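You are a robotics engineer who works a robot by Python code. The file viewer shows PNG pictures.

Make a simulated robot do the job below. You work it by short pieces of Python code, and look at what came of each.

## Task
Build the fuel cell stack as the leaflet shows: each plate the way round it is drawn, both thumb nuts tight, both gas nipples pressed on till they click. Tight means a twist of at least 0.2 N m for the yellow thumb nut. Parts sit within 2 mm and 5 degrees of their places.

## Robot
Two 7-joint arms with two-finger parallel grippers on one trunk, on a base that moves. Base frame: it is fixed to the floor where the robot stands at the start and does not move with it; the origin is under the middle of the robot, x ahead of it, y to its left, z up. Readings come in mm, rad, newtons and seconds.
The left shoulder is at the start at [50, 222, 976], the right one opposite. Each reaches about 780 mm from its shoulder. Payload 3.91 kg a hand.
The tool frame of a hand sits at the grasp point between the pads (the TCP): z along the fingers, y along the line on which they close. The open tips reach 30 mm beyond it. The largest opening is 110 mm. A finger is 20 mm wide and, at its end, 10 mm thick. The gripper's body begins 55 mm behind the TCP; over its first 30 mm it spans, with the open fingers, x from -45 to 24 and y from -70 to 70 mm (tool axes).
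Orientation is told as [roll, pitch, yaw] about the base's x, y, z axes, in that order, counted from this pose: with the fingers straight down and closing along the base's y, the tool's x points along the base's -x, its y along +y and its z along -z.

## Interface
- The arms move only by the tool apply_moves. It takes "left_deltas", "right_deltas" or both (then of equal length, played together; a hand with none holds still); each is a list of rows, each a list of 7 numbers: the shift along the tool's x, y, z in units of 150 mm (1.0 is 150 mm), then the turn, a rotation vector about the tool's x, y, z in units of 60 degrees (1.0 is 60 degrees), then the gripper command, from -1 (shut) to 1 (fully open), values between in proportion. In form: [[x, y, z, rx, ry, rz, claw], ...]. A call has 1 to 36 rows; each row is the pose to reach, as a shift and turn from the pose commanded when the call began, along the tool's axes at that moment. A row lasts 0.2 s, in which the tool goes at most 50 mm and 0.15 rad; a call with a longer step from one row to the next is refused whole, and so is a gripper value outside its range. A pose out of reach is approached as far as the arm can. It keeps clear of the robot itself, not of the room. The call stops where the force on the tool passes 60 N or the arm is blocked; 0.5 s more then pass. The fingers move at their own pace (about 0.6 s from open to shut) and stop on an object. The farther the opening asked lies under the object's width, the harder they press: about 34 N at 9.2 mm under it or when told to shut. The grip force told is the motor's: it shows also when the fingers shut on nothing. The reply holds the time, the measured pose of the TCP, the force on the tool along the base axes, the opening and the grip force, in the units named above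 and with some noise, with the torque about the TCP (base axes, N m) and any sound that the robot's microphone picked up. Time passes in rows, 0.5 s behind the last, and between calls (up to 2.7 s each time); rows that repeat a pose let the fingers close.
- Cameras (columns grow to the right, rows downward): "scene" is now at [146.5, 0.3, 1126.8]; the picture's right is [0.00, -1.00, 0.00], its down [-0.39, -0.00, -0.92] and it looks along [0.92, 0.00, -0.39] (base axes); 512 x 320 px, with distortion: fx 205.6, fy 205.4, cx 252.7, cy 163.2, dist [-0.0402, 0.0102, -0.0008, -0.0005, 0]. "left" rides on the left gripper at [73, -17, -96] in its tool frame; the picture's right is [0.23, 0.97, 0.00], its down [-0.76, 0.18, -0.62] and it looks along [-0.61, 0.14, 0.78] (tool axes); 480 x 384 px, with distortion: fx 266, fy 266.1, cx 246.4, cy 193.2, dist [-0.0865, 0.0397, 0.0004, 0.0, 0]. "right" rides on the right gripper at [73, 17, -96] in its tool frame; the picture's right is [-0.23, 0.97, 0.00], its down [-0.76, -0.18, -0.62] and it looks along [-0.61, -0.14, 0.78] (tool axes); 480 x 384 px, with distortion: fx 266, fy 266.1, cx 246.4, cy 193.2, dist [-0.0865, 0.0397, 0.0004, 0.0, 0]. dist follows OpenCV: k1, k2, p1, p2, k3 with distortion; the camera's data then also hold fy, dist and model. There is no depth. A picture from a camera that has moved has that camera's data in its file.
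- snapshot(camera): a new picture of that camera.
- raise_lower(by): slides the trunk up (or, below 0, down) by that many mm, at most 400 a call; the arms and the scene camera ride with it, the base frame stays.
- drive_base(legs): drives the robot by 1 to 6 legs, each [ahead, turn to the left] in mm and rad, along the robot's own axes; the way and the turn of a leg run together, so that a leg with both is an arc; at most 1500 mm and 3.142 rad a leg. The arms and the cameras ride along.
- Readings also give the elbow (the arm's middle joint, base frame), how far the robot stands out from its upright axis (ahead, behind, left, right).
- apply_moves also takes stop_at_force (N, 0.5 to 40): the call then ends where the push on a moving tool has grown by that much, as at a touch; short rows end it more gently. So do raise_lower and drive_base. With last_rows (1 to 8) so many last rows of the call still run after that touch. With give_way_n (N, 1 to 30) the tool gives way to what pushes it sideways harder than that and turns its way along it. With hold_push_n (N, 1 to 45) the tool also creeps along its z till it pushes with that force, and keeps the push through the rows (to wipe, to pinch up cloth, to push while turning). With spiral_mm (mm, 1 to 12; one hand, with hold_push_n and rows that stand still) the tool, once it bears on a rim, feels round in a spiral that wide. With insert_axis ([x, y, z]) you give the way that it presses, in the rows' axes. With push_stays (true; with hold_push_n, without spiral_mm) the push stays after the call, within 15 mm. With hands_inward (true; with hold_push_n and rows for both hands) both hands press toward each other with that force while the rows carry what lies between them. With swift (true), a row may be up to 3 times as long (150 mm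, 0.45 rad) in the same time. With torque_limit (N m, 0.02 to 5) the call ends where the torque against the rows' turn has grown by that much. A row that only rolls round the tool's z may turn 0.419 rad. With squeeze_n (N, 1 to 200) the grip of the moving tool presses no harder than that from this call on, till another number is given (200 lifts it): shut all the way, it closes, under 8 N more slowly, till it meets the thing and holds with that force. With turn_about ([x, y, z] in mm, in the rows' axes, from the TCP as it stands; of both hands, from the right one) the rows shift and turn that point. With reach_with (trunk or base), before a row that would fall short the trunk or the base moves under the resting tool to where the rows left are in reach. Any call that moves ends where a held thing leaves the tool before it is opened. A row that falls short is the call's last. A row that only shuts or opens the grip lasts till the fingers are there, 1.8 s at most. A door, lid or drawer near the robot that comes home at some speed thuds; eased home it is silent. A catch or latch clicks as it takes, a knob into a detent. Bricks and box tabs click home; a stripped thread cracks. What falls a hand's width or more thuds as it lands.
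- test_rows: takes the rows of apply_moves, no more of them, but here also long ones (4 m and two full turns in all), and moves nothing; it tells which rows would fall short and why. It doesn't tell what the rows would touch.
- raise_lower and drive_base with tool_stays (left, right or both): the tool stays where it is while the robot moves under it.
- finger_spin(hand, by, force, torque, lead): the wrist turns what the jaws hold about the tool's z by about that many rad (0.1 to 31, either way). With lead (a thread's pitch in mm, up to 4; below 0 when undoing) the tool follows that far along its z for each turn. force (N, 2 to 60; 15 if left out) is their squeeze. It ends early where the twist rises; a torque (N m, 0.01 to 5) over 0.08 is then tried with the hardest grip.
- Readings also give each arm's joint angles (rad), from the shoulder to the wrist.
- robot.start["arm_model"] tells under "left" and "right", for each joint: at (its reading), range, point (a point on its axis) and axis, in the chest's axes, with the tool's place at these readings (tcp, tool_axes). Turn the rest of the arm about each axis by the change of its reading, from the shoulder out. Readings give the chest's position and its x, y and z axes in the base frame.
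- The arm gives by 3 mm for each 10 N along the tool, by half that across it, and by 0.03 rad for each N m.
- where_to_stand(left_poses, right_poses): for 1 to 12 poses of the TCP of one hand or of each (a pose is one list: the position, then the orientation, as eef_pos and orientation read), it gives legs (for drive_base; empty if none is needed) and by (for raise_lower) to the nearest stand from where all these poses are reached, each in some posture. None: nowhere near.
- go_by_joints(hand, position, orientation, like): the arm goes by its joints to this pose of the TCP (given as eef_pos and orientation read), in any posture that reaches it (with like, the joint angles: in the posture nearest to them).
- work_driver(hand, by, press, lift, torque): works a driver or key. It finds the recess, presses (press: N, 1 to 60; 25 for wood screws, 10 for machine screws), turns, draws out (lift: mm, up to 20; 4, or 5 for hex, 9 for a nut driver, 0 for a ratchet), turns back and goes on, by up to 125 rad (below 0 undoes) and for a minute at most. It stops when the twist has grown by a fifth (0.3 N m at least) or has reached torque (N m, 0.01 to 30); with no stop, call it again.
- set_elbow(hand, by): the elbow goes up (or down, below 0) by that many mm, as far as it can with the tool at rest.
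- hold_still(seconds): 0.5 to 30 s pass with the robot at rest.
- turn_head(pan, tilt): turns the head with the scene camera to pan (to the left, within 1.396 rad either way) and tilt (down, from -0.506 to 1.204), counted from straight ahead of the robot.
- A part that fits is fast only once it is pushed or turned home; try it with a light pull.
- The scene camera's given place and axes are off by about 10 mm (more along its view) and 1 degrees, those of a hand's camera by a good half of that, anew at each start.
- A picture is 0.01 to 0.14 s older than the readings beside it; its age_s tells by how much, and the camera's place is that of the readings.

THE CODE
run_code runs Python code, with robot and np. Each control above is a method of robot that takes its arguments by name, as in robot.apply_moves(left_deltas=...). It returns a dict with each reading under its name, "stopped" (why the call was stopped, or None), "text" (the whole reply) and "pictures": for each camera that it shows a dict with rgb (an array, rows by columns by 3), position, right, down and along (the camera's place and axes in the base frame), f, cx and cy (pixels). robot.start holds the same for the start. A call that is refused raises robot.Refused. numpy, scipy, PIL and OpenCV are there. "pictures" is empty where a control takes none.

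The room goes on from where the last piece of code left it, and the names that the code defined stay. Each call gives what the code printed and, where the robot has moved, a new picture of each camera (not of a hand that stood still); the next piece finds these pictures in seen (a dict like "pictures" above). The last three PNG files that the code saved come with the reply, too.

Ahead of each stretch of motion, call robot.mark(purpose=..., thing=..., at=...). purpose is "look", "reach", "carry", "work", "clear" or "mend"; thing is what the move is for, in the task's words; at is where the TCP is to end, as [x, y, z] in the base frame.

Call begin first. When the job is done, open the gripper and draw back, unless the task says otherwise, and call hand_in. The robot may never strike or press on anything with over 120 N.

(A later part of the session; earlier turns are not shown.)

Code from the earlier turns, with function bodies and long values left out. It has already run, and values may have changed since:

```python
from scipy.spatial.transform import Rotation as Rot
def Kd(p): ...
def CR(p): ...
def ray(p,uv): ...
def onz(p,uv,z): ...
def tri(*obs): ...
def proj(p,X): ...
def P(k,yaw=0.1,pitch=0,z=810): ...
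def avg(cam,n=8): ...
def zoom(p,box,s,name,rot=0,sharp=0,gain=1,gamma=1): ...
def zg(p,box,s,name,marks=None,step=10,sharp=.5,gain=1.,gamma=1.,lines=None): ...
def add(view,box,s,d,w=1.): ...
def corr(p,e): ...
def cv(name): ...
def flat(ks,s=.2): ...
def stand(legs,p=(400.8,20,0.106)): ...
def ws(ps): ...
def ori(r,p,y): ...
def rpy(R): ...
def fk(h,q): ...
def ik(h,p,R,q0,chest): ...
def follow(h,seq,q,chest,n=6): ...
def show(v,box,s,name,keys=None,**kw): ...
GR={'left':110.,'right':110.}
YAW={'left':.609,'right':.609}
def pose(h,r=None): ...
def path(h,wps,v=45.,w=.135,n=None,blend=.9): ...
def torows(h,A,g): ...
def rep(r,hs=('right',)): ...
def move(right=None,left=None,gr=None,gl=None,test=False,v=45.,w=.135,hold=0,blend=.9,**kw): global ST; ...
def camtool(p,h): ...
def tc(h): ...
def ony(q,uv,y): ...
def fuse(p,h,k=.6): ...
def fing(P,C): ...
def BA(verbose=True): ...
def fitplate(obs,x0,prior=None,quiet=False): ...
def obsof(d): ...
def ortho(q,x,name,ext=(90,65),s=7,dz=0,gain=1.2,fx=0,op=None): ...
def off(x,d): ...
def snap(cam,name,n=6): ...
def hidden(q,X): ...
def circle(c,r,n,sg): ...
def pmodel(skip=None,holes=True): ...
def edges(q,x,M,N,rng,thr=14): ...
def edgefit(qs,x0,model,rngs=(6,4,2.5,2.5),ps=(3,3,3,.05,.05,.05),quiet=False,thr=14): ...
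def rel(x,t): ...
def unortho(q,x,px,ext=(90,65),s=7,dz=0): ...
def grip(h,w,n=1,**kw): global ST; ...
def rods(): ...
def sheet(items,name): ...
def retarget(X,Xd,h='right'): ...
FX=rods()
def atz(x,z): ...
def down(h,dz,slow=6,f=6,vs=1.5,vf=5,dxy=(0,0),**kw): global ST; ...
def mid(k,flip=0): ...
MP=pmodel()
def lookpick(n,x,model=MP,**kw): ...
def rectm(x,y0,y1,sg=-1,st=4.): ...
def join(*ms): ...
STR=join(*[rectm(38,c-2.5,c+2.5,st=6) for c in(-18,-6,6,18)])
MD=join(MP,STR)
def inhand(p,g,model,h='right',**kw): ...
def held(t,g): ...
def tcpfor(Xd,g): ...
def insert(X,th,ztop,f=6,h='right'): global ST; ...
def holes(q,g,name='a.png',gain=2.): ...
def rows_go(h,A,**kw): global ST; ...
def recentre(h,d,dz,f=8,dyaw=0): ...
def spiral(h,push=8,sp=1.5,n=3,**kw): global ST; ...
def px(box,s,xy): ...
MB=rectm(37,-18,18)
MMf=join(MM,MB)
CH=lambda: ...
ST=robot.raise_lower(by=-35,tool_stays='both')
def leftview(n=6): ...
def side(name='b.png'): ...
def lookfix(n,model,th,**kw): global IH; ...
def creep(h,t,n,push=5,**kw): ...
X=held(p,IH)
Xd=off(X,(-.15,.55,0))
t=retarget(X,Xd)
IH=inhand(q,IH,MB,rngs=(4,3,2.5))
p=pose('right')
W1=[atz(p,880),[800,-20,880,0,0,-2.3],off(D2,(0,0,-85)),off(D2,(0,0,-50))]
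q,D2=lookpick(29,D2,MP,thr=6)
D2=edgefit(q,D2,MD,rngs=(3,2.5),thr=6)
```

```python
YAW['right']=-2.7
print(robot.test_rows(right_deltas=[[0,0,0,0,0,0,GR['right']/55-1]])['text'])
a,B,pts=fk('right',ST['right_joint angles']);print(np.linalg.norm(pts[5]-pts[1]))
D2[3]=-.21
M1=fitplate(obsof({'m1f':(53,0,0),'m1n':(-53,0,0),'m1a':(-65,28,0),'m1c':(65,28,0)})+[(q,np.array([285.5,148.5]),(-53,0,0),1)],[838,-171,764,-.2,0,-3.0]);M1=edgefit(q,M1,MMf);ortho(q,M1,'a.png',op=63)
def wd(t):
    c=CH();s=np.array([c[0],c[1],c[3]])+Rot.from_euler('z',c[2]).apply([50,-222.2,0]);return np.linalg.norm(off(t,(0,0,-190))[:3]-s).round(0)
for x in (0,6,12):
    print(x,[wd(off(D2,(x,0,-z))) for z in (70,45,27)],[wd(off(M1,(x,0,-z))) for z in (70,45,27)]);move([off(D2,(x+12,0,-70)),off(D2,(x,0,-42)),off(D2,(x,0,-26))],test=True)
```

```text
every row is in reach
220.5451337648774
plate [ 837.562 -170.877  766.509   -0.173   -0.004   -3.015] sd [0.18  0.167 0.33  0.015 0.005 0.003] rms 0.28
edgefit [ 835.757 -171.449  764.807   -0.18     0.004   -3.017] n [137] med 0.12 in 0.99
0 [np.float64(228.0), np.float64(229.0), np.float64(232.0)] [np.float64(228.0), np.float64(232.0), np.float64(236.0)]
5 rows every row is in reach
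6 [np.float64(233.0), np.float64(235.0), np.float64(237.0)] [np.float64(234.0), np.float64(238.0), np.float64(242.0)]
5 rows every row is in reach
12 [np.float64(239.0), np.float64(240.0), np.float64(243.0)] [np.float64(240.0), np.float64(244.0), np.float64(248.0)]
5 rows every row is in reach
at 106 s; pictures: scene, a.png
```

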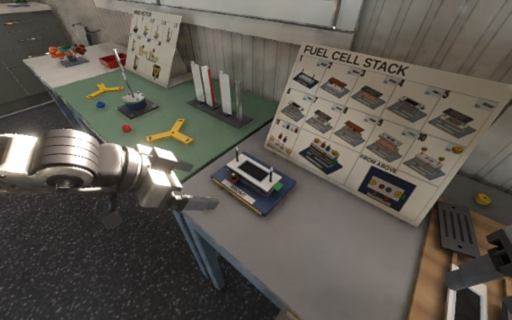

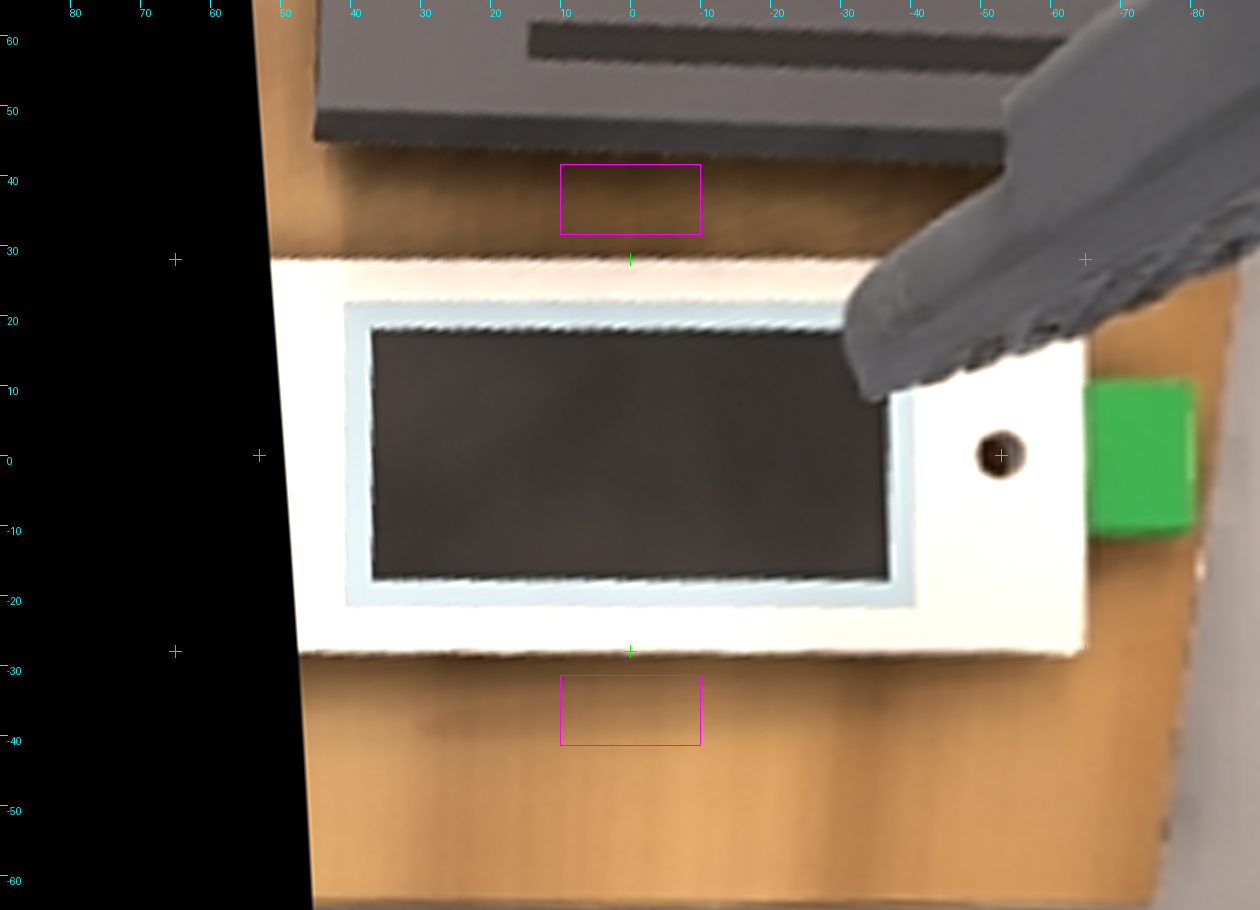

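```python
def safe(right=None,left=None,**kw):
    """test first, move only if all rows are in reach"""
    W_={h:x for h,x in (('right',right),('left',left)) if x is not None};a=dict(v=kw.get('v',45.),w=kw.get('w',.135),blend=kw.get('blend',.9))
    n=max(len(path(h,x,**a)) for h,x in W_.items())
    tx=robot.test_rows(**{h+'_deltas':torows(h,path(h,x,n=n,**a)[::-1][::1+(n-1)//36][::-1],GR[h]) for h,x in W_.items()})['text']
    if not tx.startswith('every row'): raise RuntimeError(tx)
    return move(right,left,**kw)
safe([off(D2,(14,0,-70)),off(D2,(1,0,-42))],v=35,blend=.6)
q,D2=lookpick(30,D2,MP,thr=6);D2=edgefit(q,D2,MD,rngs=(3,2.5),thr=6);print(rel(D2,pose('right')))
```

```text
right t 107.4 [ 824.7   -250.     808.2     -0.208    0.      -3.049] F [-0.1, -0.1, 0.3] T [0.03, 0.0, -0.03] w 63.0 0.0 q [1.206, 2.054, -1.555, 2.478, -1.58, 1.082, 0.911] el [677.7, -516.9, 1090.4]
  chest z 1045.6 stopped None ["right joints allow a turn about the tool's z of: [2.094, -3.84]", 'stops so far: 1']
edgefit [ 823.951 -240.381  768.049   -0.217   -0.011   -3.045] n [155] med 0.14 in 0.91
rel [ 0.143 -1.148 41.277  0.009 -0.011 -0.002] moved [-0.48   0.748 -0.864 -0.007 -0.009  0.003]
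edgefit [ 823.993 -240.456  768.31    -0.216   -0.008   -3.046] n [275] med 0.16 in 0.96
[ 0.178 -1.125 41.006  0.008 -0.009 -0.001]
at 107 s; pictures: scene, right, a.png
```

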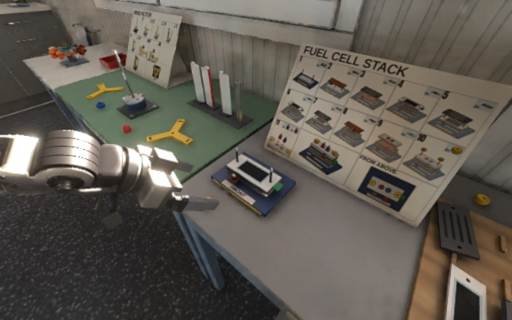

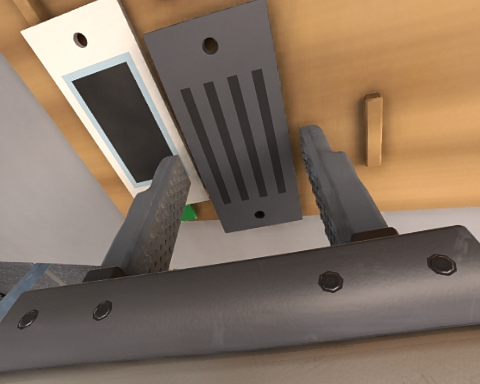

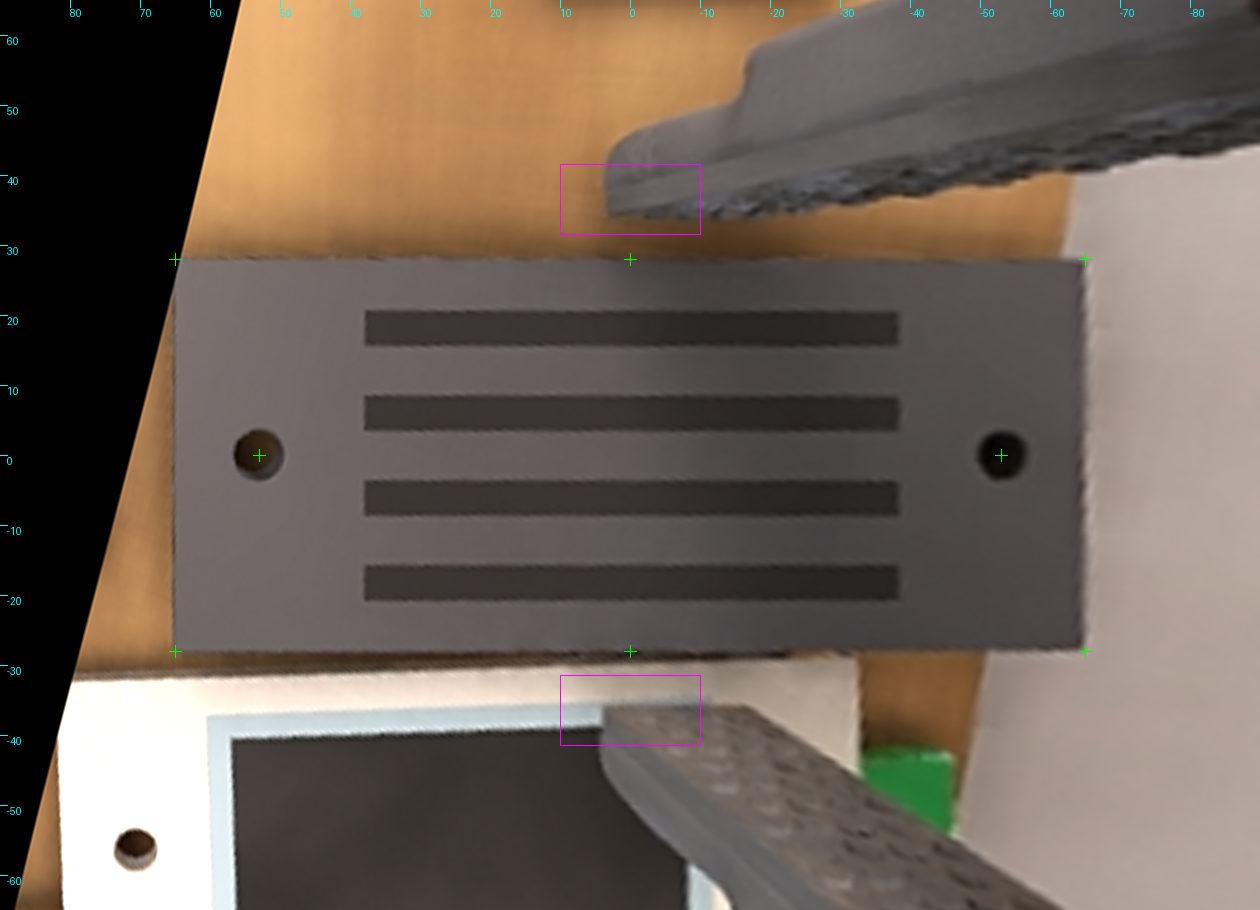

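```python
D2[3]=-.205;D2[4]=-.003
r=move([off(D2,(0,-.3,-35)),off(D2,(0,-.3,-27))],v=4,blend=.4,stop_at_force=4)
grip('right',48,2)
q=snap('right','R31');IH=inhand(q,rel(D2,pose('right')),MP,thr=6);IH=inhand(q,IH,MD,thr=6,rngs=(3,2.5));print(IH)
assert IH[2]<29 and 54<ST['right_width']<57
robot.mark(purpose='carry',thing='second graphite plate',at=[784,268,825])
t=tcpfor(atz(FX,848),IH);p=pose('right')
safe([p+[12,0,55,.03,0,0],[850,-120,880,0,0,-2.4],atz(off(t,(-100,0,0)),t[2]+10),atz(t,t[2]+6),t],v=40,blend=.5)
q,ql,X=lookfix(32,STR,8,thr=6)
```

```text
right t 108.9 [ 825.5   -246.4    795.2     -0.208    0.      -3.049] F [0.8, -0.8, 0.8] T [-0.06, -0.03, 0.0] w 63.1 0.1 q [1.183, 2.016, -1.592, 2.47, -1.637, 1.038, 0.948] el [689.6, -514.4, 1088.5]
  chest z 1045.6 stopped None ["right joints allow a turn about the tool's z of: [1.92, -3.84]", 'stops so far: 1']
right t 109.6 [ 825.4   -246.4    795.      -0.208    0.      -3.049] F [0.5, 0.1, 0.5] T [0.02, -0.01, -0.02] w 55.7 27.3 q [1.183, 2.016, -1.592, 2.47, -1.637, 1.038, 0.948] el [689.6, -514.4, 1088.5]
  chest z 1045.6 stopped None ['left_mean force: [-0.14, 0.01, -0.06]', 'right_mean force: [-0.04, 0.03, 0.07]', "right joints allow a turn about the tool's z of: [1.92, -3.84]", 'stops so far: 1']
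[ 0.08  -0.188 26.88   0.015 -0.005 -0.001]
right t 113.7 [783.8   267.8   875.      0.013   0.003  -1.468] F [-0.1, 0.3, -0.4] T [-0.01, -0.02, 0.0] w 55.7 26.9 q [1.546, -0.115, -1.449, 1.07, -1.663, 1.667, 0.113] el [824.3, -15.3, 1037.3]
  chest z 1042.3 stopped None ["right joints allow a turn about the tool's z of: [2.967, -2.967]", 'stops so far: 1']
left drift [0.939 0.237]
in hand [ 0.364 -0.095 26.23   0.017 -0.003 -0.001] 
plate [784.033 268.537 848.263  -0.005   0.     -1.467] err [ 0.001  0.278 15.763 -0.005  0.     0.   ]
at 114 s; pictures: scene, right, a.png, b.png
```

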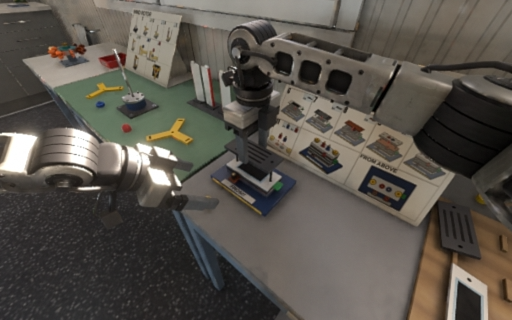

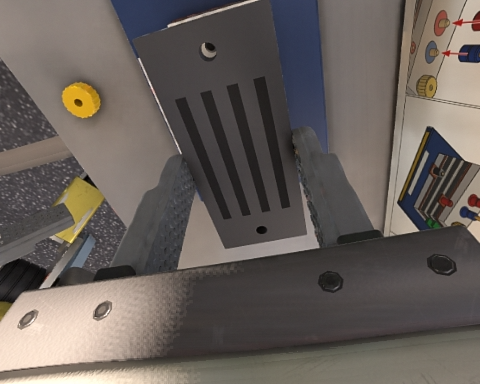

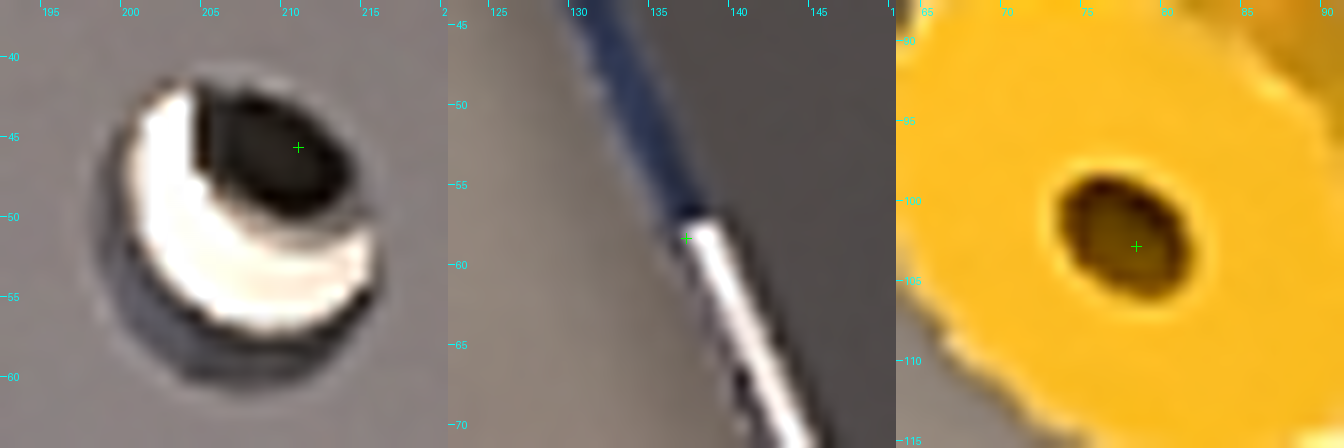

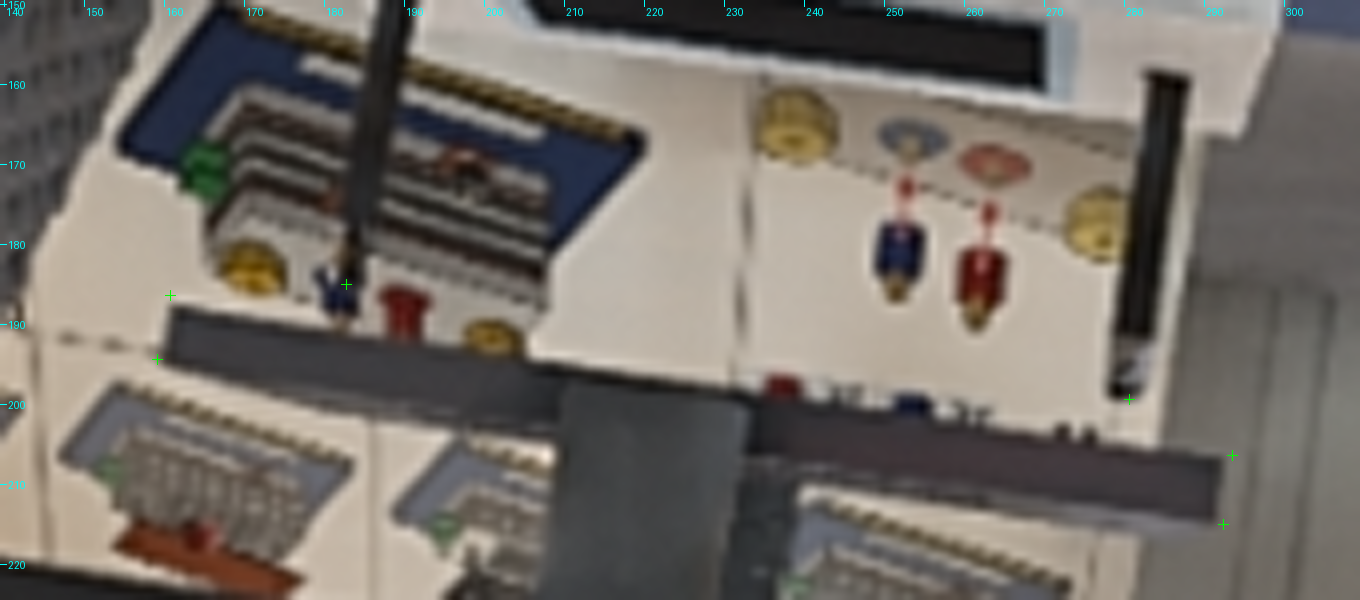

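```python
X[1]-=.3;X[0]+=.1;X[3:5]*=.5
insert(X,7,796,f=6)
q=snap('right','R33');IH=inhand(q,IH,STR,thr=6,rngs=(4,3,2.5));print(IH,held(pose('right'),IH));side();holes(q,IH,gain=1.5)
```

```text
right t 116.1 [782.8   268.9   858.8     0.01    0.005  -1.469] F [0.1, 0.5, -0.4] T [-0.06, -0.04, 0.0] w 55.7 27.7 q [1.52, -0.115, -1.466, 1.07, -1.677, 1.641, 0.115] el [822.9, -15.7, 1027.7]
  chest z 1042.3 stopped stopped in row 10 (right hand): the force on the tool changed by as much as was asked; the commanded pose now lies on the row's line, as far along as the tool got ["right joints allow a turn about the tool's z of: [2.967, -2.967]", 'stops so far: 1', "stopped in row 10 (right hand): the force on the tool changed by as much as was asked; the commanded pose now lies on the row's line, as far along as the tool got"]
aim [783.627 267.819 821.736   0.016   0.003  -1.468] 17
[ 0.391 -0.081 26.155  0.015  0.001 -0.   ] [782.927 269.437 832.648  -0.005   0.006  -1.469]
left drift [1.06  0.374]
at 116 s; pictures: scene, right, b.png, a.png
```

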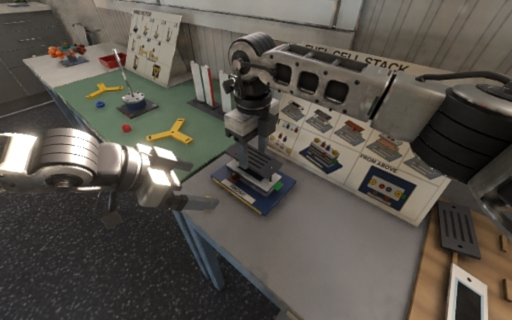

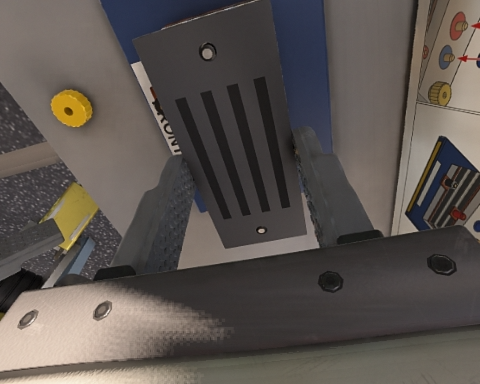

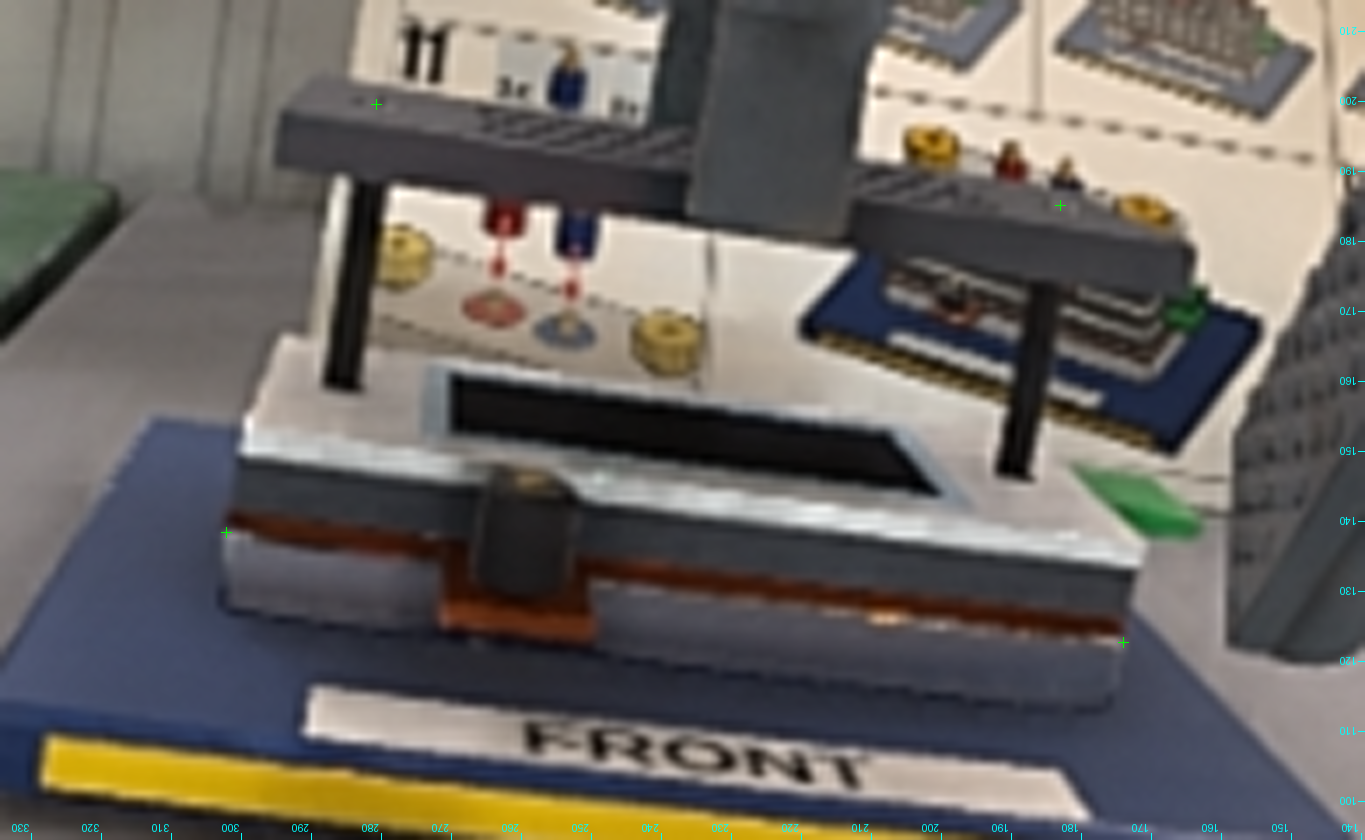

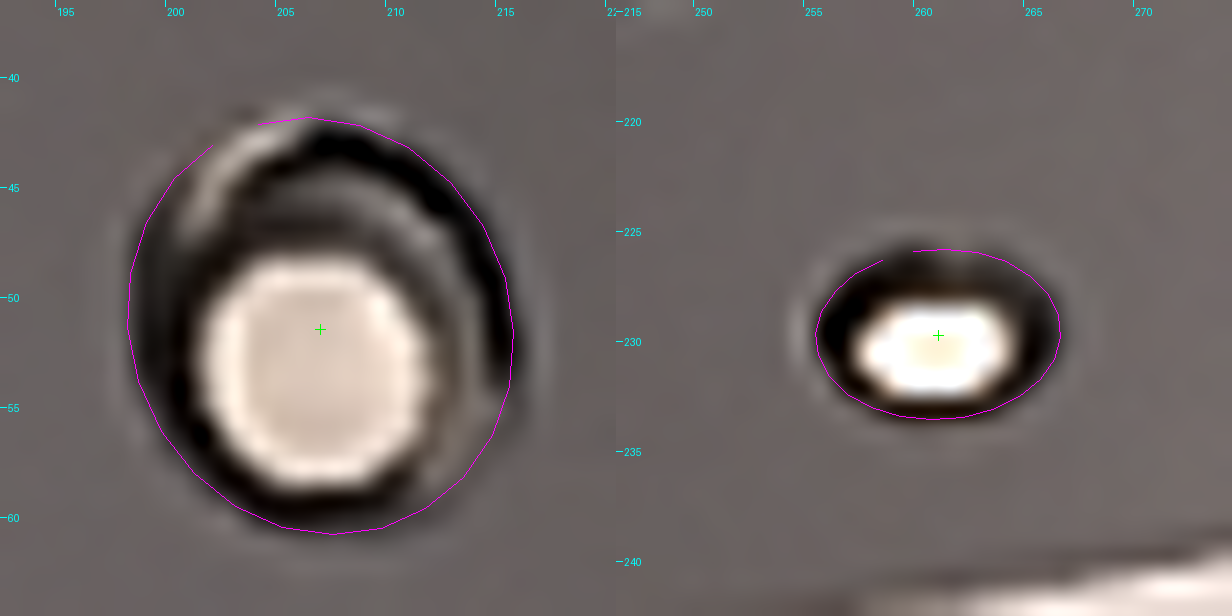

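```python
FX[1]-=.6
p=pose('right');t=off(p,(-.65,-.15,0))
creep('right',t,20)
q=snap('right','R34');IH=inhand(q,IH,STR,thr=6,rngs=(4,3,2.5));print(IH,held(pose('right'),IH));side()
```

```text
right t 120.4 [783.2   267.7   822.9     0.012   0.002  -1.466] F [1.4, 0.1, 5.9] T [-0.12, 0.06, -0.12] w 55.7 27.0 q [1.461, -0.115, -1.51, 1.066, -1.714, 1.581, 0.11] el [822.2, -16.8, 1012.6]
  chest z 1042.5 stopped None ['left_mean force: [0.03, 0.0, -0.1]', 'right_mean force: [0.07, 0.12, -0.4]', "right joints allow a turn about the tool's z of: [2.967, -2.967]", 'stops so far: 1']
[ 0.389 -0.084 26.158  0.014  0.001 -0.   ] [783.382 268.163 796.743  -0.002   0.003  -1.466]
left drift [ 1.287 -0.128]
at 120 s; pictures: scene, right, b.png
```

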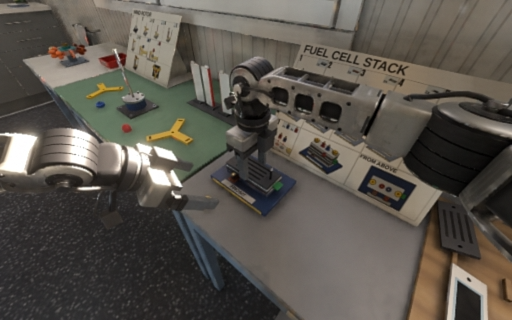

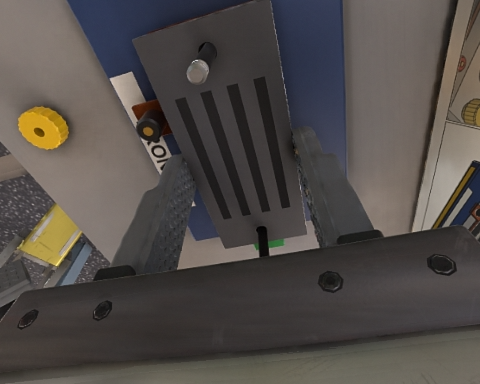

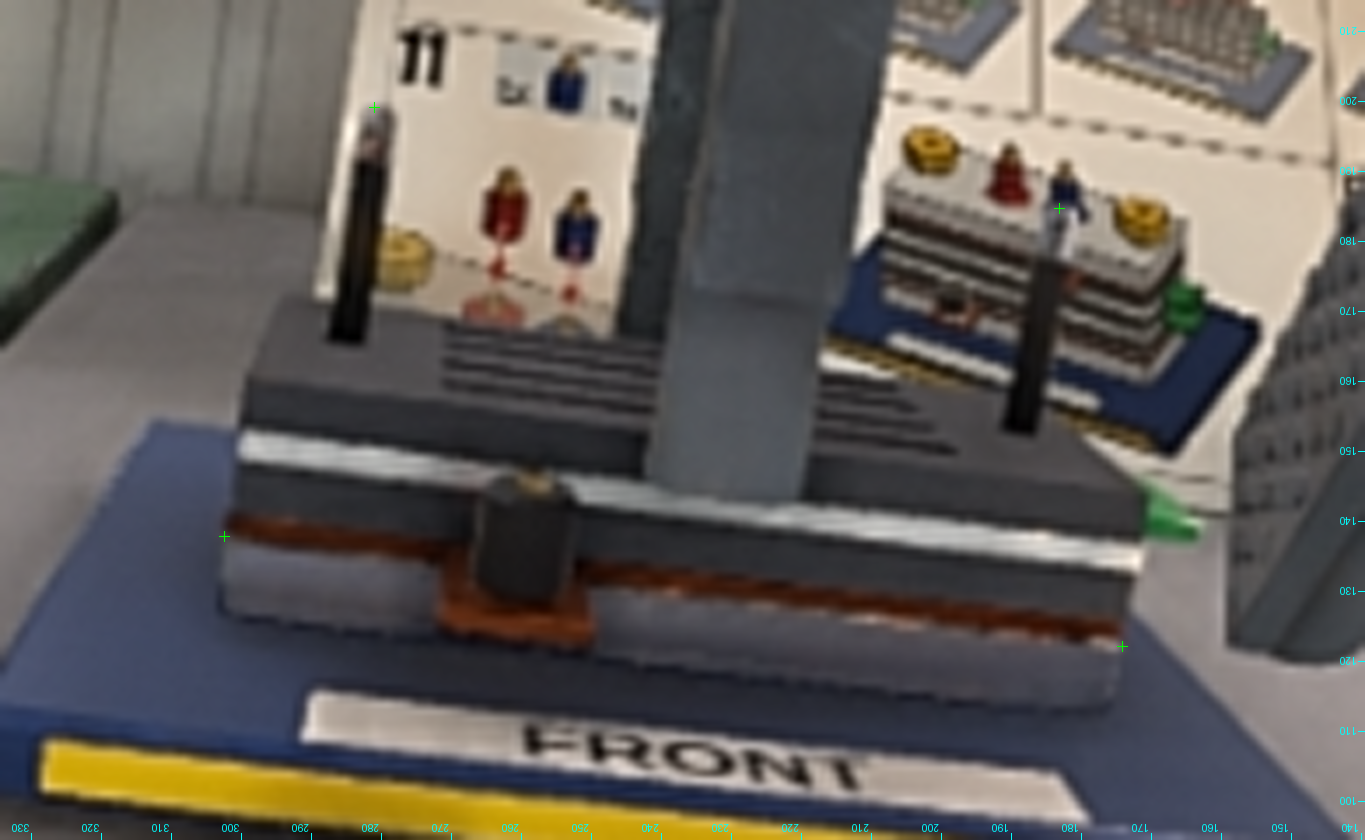

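```python
def leave(thing,W1,nxt,at,w=63,**kw):
    p=pose('right');W1=[atz(p,882)]+W1
    a=dict(v=kw.get('v',45.),w=kw.get('w',.135),blend=.6);A=path('right',W1,**a);n=len(A)
    tx=robot.test_rows(right_deltas=torows('right',A[::-1][::1+(n-1)//36][::-1],w))['text']
    if not tx.startswith('every row'): raise RuntimeError(tx)
    robot.mark(purpose='clear',thing=thing,at=W1[0][:3].tolist());grip('right',w)
    robot.mark(purpose='reach',thing=nxt,at=[float(x) for x in at[:3]]);W1[0]=atz(pose('right'),882)
    return move(W1,blend=.6,**kw)
M1=edgefit([cv('R30'),cv('R29')],M1,MMf);Mx=M1.copy();Mx[3]=-.15
leave('second graphite plate',[[825,0,882,0,0,-2.3],off(Mx,(12,0,-85)),off(Mx,(0,0,-47))],'second membrane',off(Mx,(0,0,-28)))
q,M1=lookpick(35,M1,MMf)
```

```text
edgefit [ 835.42  -171.533  764.021   -0.169    0.002   -3.016] n [156, 137] med 0.1 in 0.99
right t 121.4 [783.1   267.7   822.9     0.012   0.002  -1.464] F [0.4, -0.1, 0.1] T [-0.06, -0.01, 0.02] w 63.2 0.2 q [1.463, -0.113, -1.51, 1.07, -1.714, 1.581, 0.112] el [822.2, -16.8, 1012.6]
  chest z 1042.3 stopped None ['left_mean force: [0.14, -0.25, -0.38]', 'right_mean force: [-0.04, -0.28, -0.01]', "right joints allow a turn about the tool's z of: [2.967, -2.967]", 'stops so far: 1']
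right t 124.8 [ 835.9   -178.8    806.5     -0.15     0.001   -3.02 ] F [-0.2, 0.2, -1.0] T [-0.01, 0.02, 0.0] w 63.2 0.0 q [1.161, 1.695, -1.408, 2.47, -1.689, 1.237, 1.269] el [774.9, -479.8, 1052.1]
  chest z 1042.3 stopped None ["right joints allow a turn about the tool's z of: [1.745, -4.189]", 'stops so far: 1']
edgefit [ 835.994 -172.129  763.718   -0.172    0.003   -3.019] n [207] med 0.11 in 1.0
rel [ 0.86  -0.143 43.29   0.022  0.002 -0.001] moved [ 0.575 -0.596 -0.303 -0.003  0.001 -0.003]
at 125 s; pictures: scene, right, a.png
```

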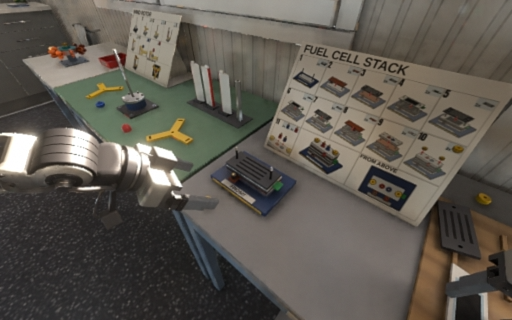

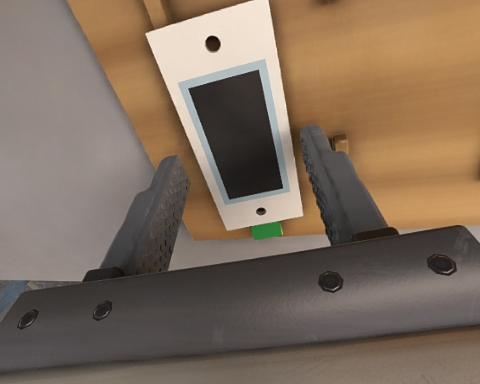

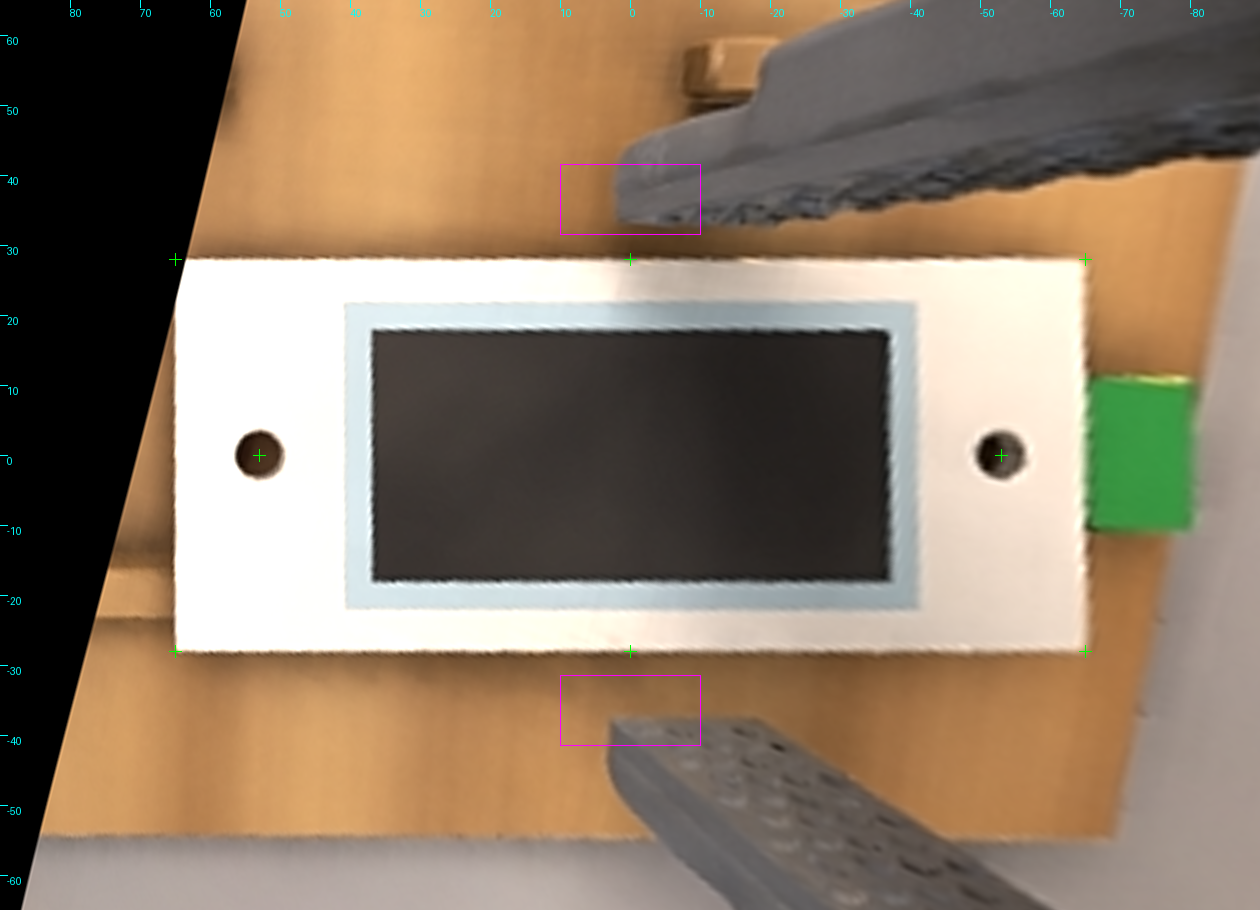

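```python
Mx=M1.copy();Mx[3]=-.135
r=move([off(Mx,(-1,-.8,-35)),off(Mx,(-1,-.8,-26.5))],v=3.5,blend=.4,stop_at_force=5)
GR['right']=49;p=pose('right');rows_go('right',[off(p,(0,0,.6))]*3)
q=snap('right','R36');IH=inhand(q,rel(M1,pose('right')),MMf);print(IH)
```

```text
right t 126.9 [ 836.3   -174.4    792.9     -0.136    0.001   -3.018] F [0.1, -0.5, 1.2] T [-0.05, 0.02, 0.0] w 63.2 0.2 q [1.129, 1.653, -1.431, 2.456, -1.747, 1.225, 1.304] el [780.5, -476.1, 1046.3]
  chest z 1042.3 stopped stopped in row 7 (right hand): the force on the tool changed by as much as was asked; the commanded pose now lies on the row's line, as far along as the tool got ["right joints allow a turn about the tool's z of: [1.571, -4.189]", 'stops so far: 1', "stopped in row 7 (right hand): the force on the tool changed by as much as was asked; the commanded pose now lies on the row's line, as far along as the tool got"]
right t 127.8 [ 836.    -174.1    792.9     -0.136    0.001   -3.018] F [-0.6, -0.5, 2.5] T [0.01, 0.02, 0.01] w 54.8 20.1 q [1.129, 1.651, -1.429, 2.457, -1.749, 1.225, 1.306] el [778.4, -474.2, 1044.8]
  chest z 1042.3 stopped None ['left_mean force: [0.22, 0.25, -0.01]', 'right_mean force: [-0.18, -1.03, 2.32]', "right joints allow a turn about the tool's z of: [1.571, -4.189]", 'stops so far: 1']
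[ 0.525 -0.086 28.896  0.041  0.003 -0.001]
at 128 s; pictures: scene, right
```

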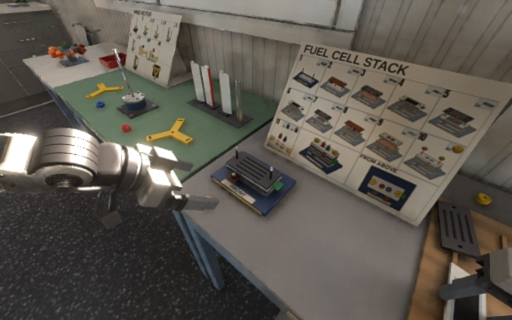

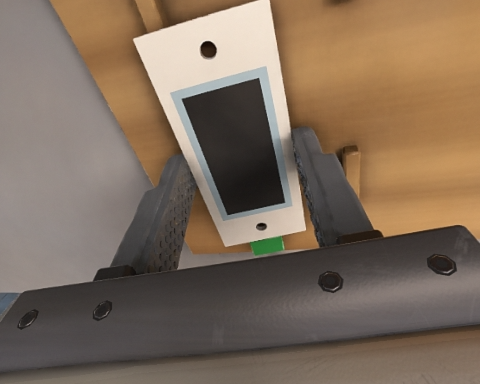

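```python
robot.mark(purpose='carry',thing='second membrane',at=[783,267,829])
t=tcpfor(atz(FX,846),IH);p=pose('right')
safe([p+[5,0,55,.03,0,0],[825,-50,880,0,0,-2.3],atz(off(t,(-100,0,0)),t[2]+10),atz(t,t[2]+6),t],v=38,blend=.5)
q,ql,X=lookfix(37,MMf,4)
```

```text
right t 131.6 [781.9   265.7   874.      0.044  -0.004  -1.46 ] F [-0.3, 0.1, -1.4] T [0.02, 0.01, 0.01] w 54.8 20.1 q [1.55, -0.119, -1.464, 1.094, -1.682, 1.669, 0.134] el [824.7, -17.6, 1039.3]
  chest z 1044.0 stopped None ["right joints allow a turn about the tool's z of: [2.793, -3.142]", 'stops so far: 1']
left drift [0.9   0.106]
in hand [ 0.691 -0.083 28.667  0.039  0.005 -0.001] 
plate [783.386 267.772 845.346   0.005  -0.     -1.459] err [-0.646  0.113 12.846  0.005 -0.     0.008]
at 132 s; pictures: scene, right, a.png, b.png
```

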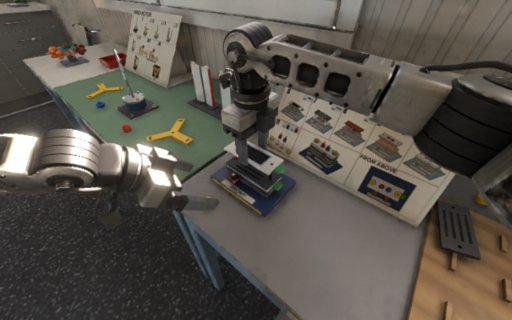

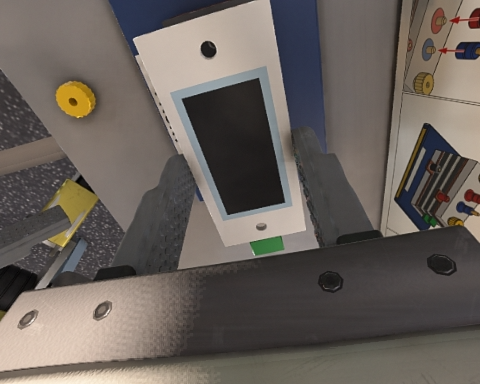

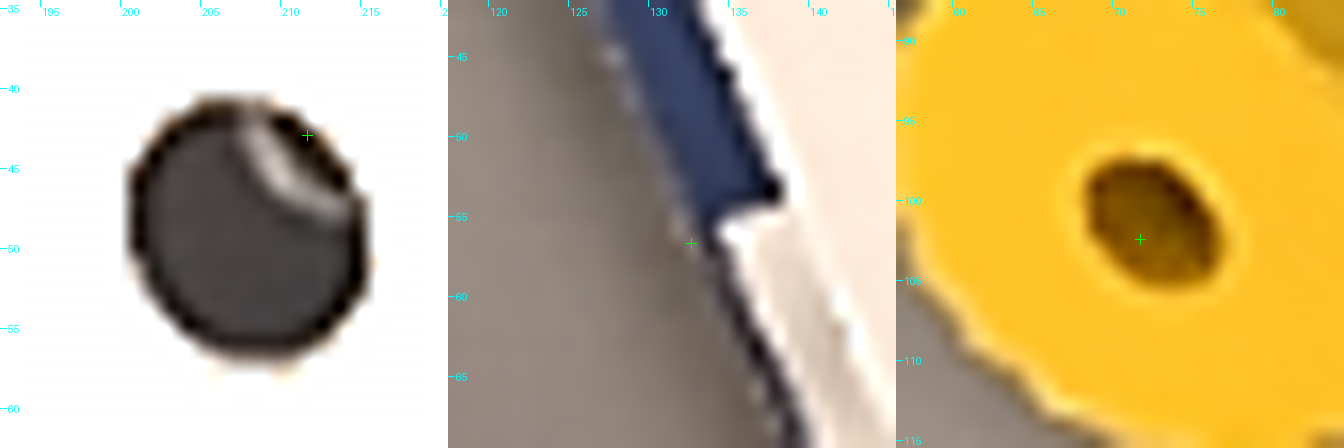

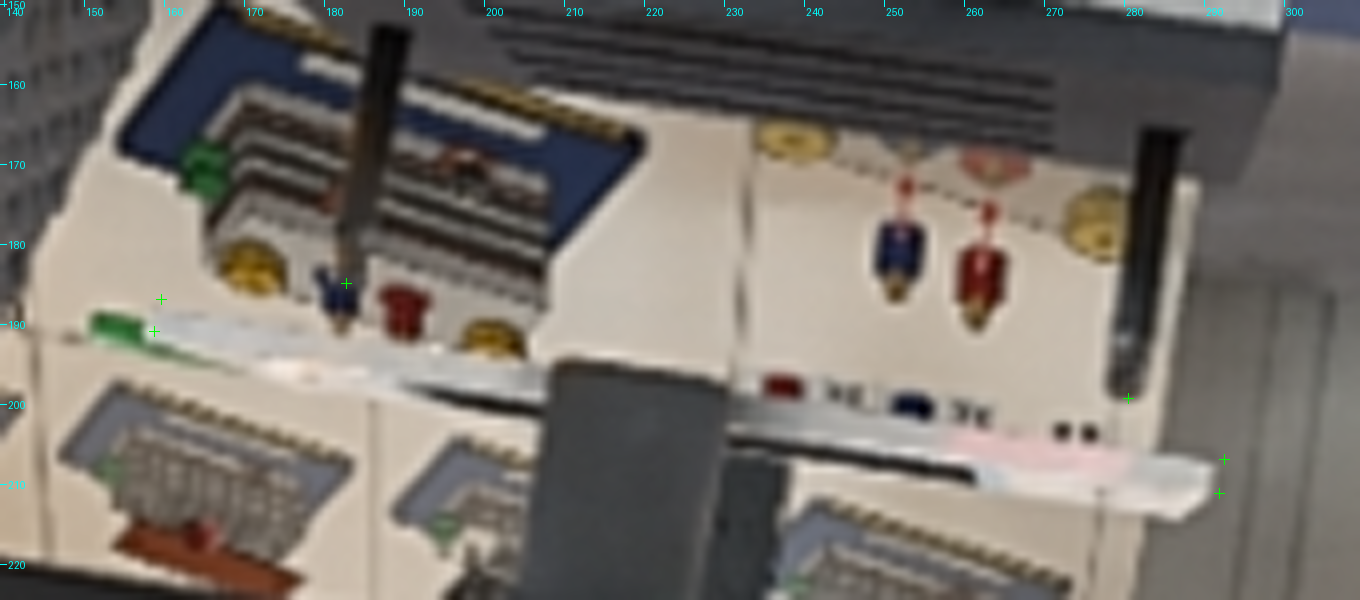

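```python
X[0]-=.8;X[1]-=.8;X[3:5]*=.5
insert(X,4,800.3,f=6)
q=snap('right','R38');IH=inhand(q,IH,MB,rngs=(4,3,2.5));print(IH,held(pose('right'),IH));side();holes(q,IH,gain=1.2)
```

```text
right t 135.1 [783.1   267.4   829.6     0.042   0.     -1.471] F [-0.8, 0.6, 4.3] T [0.02, 0.13, -0.01] w 55.3 20.7 q [1.475, -0.115, -1.513, 1.089, -1.726, 1.593, 0.136] el [822.6, -19.8, 1016.8]
  chest z 1044.1 stopped None ["right joints allow a turn about the tool's z of: [2.967, -3.142]", 'stops so far: 1']
aim [783.412 266.394 827.956   0.041  -0.004  -1.468] 16
[ 0.54  -0.089 28.805  0.049  0.003 -0.001] [784.161 268.049 800.817  -0.007   0.003  -1.47 ]
left drift [1.049 0.036]
at 135 s; pictures: scene, right, b.png, a.png
```

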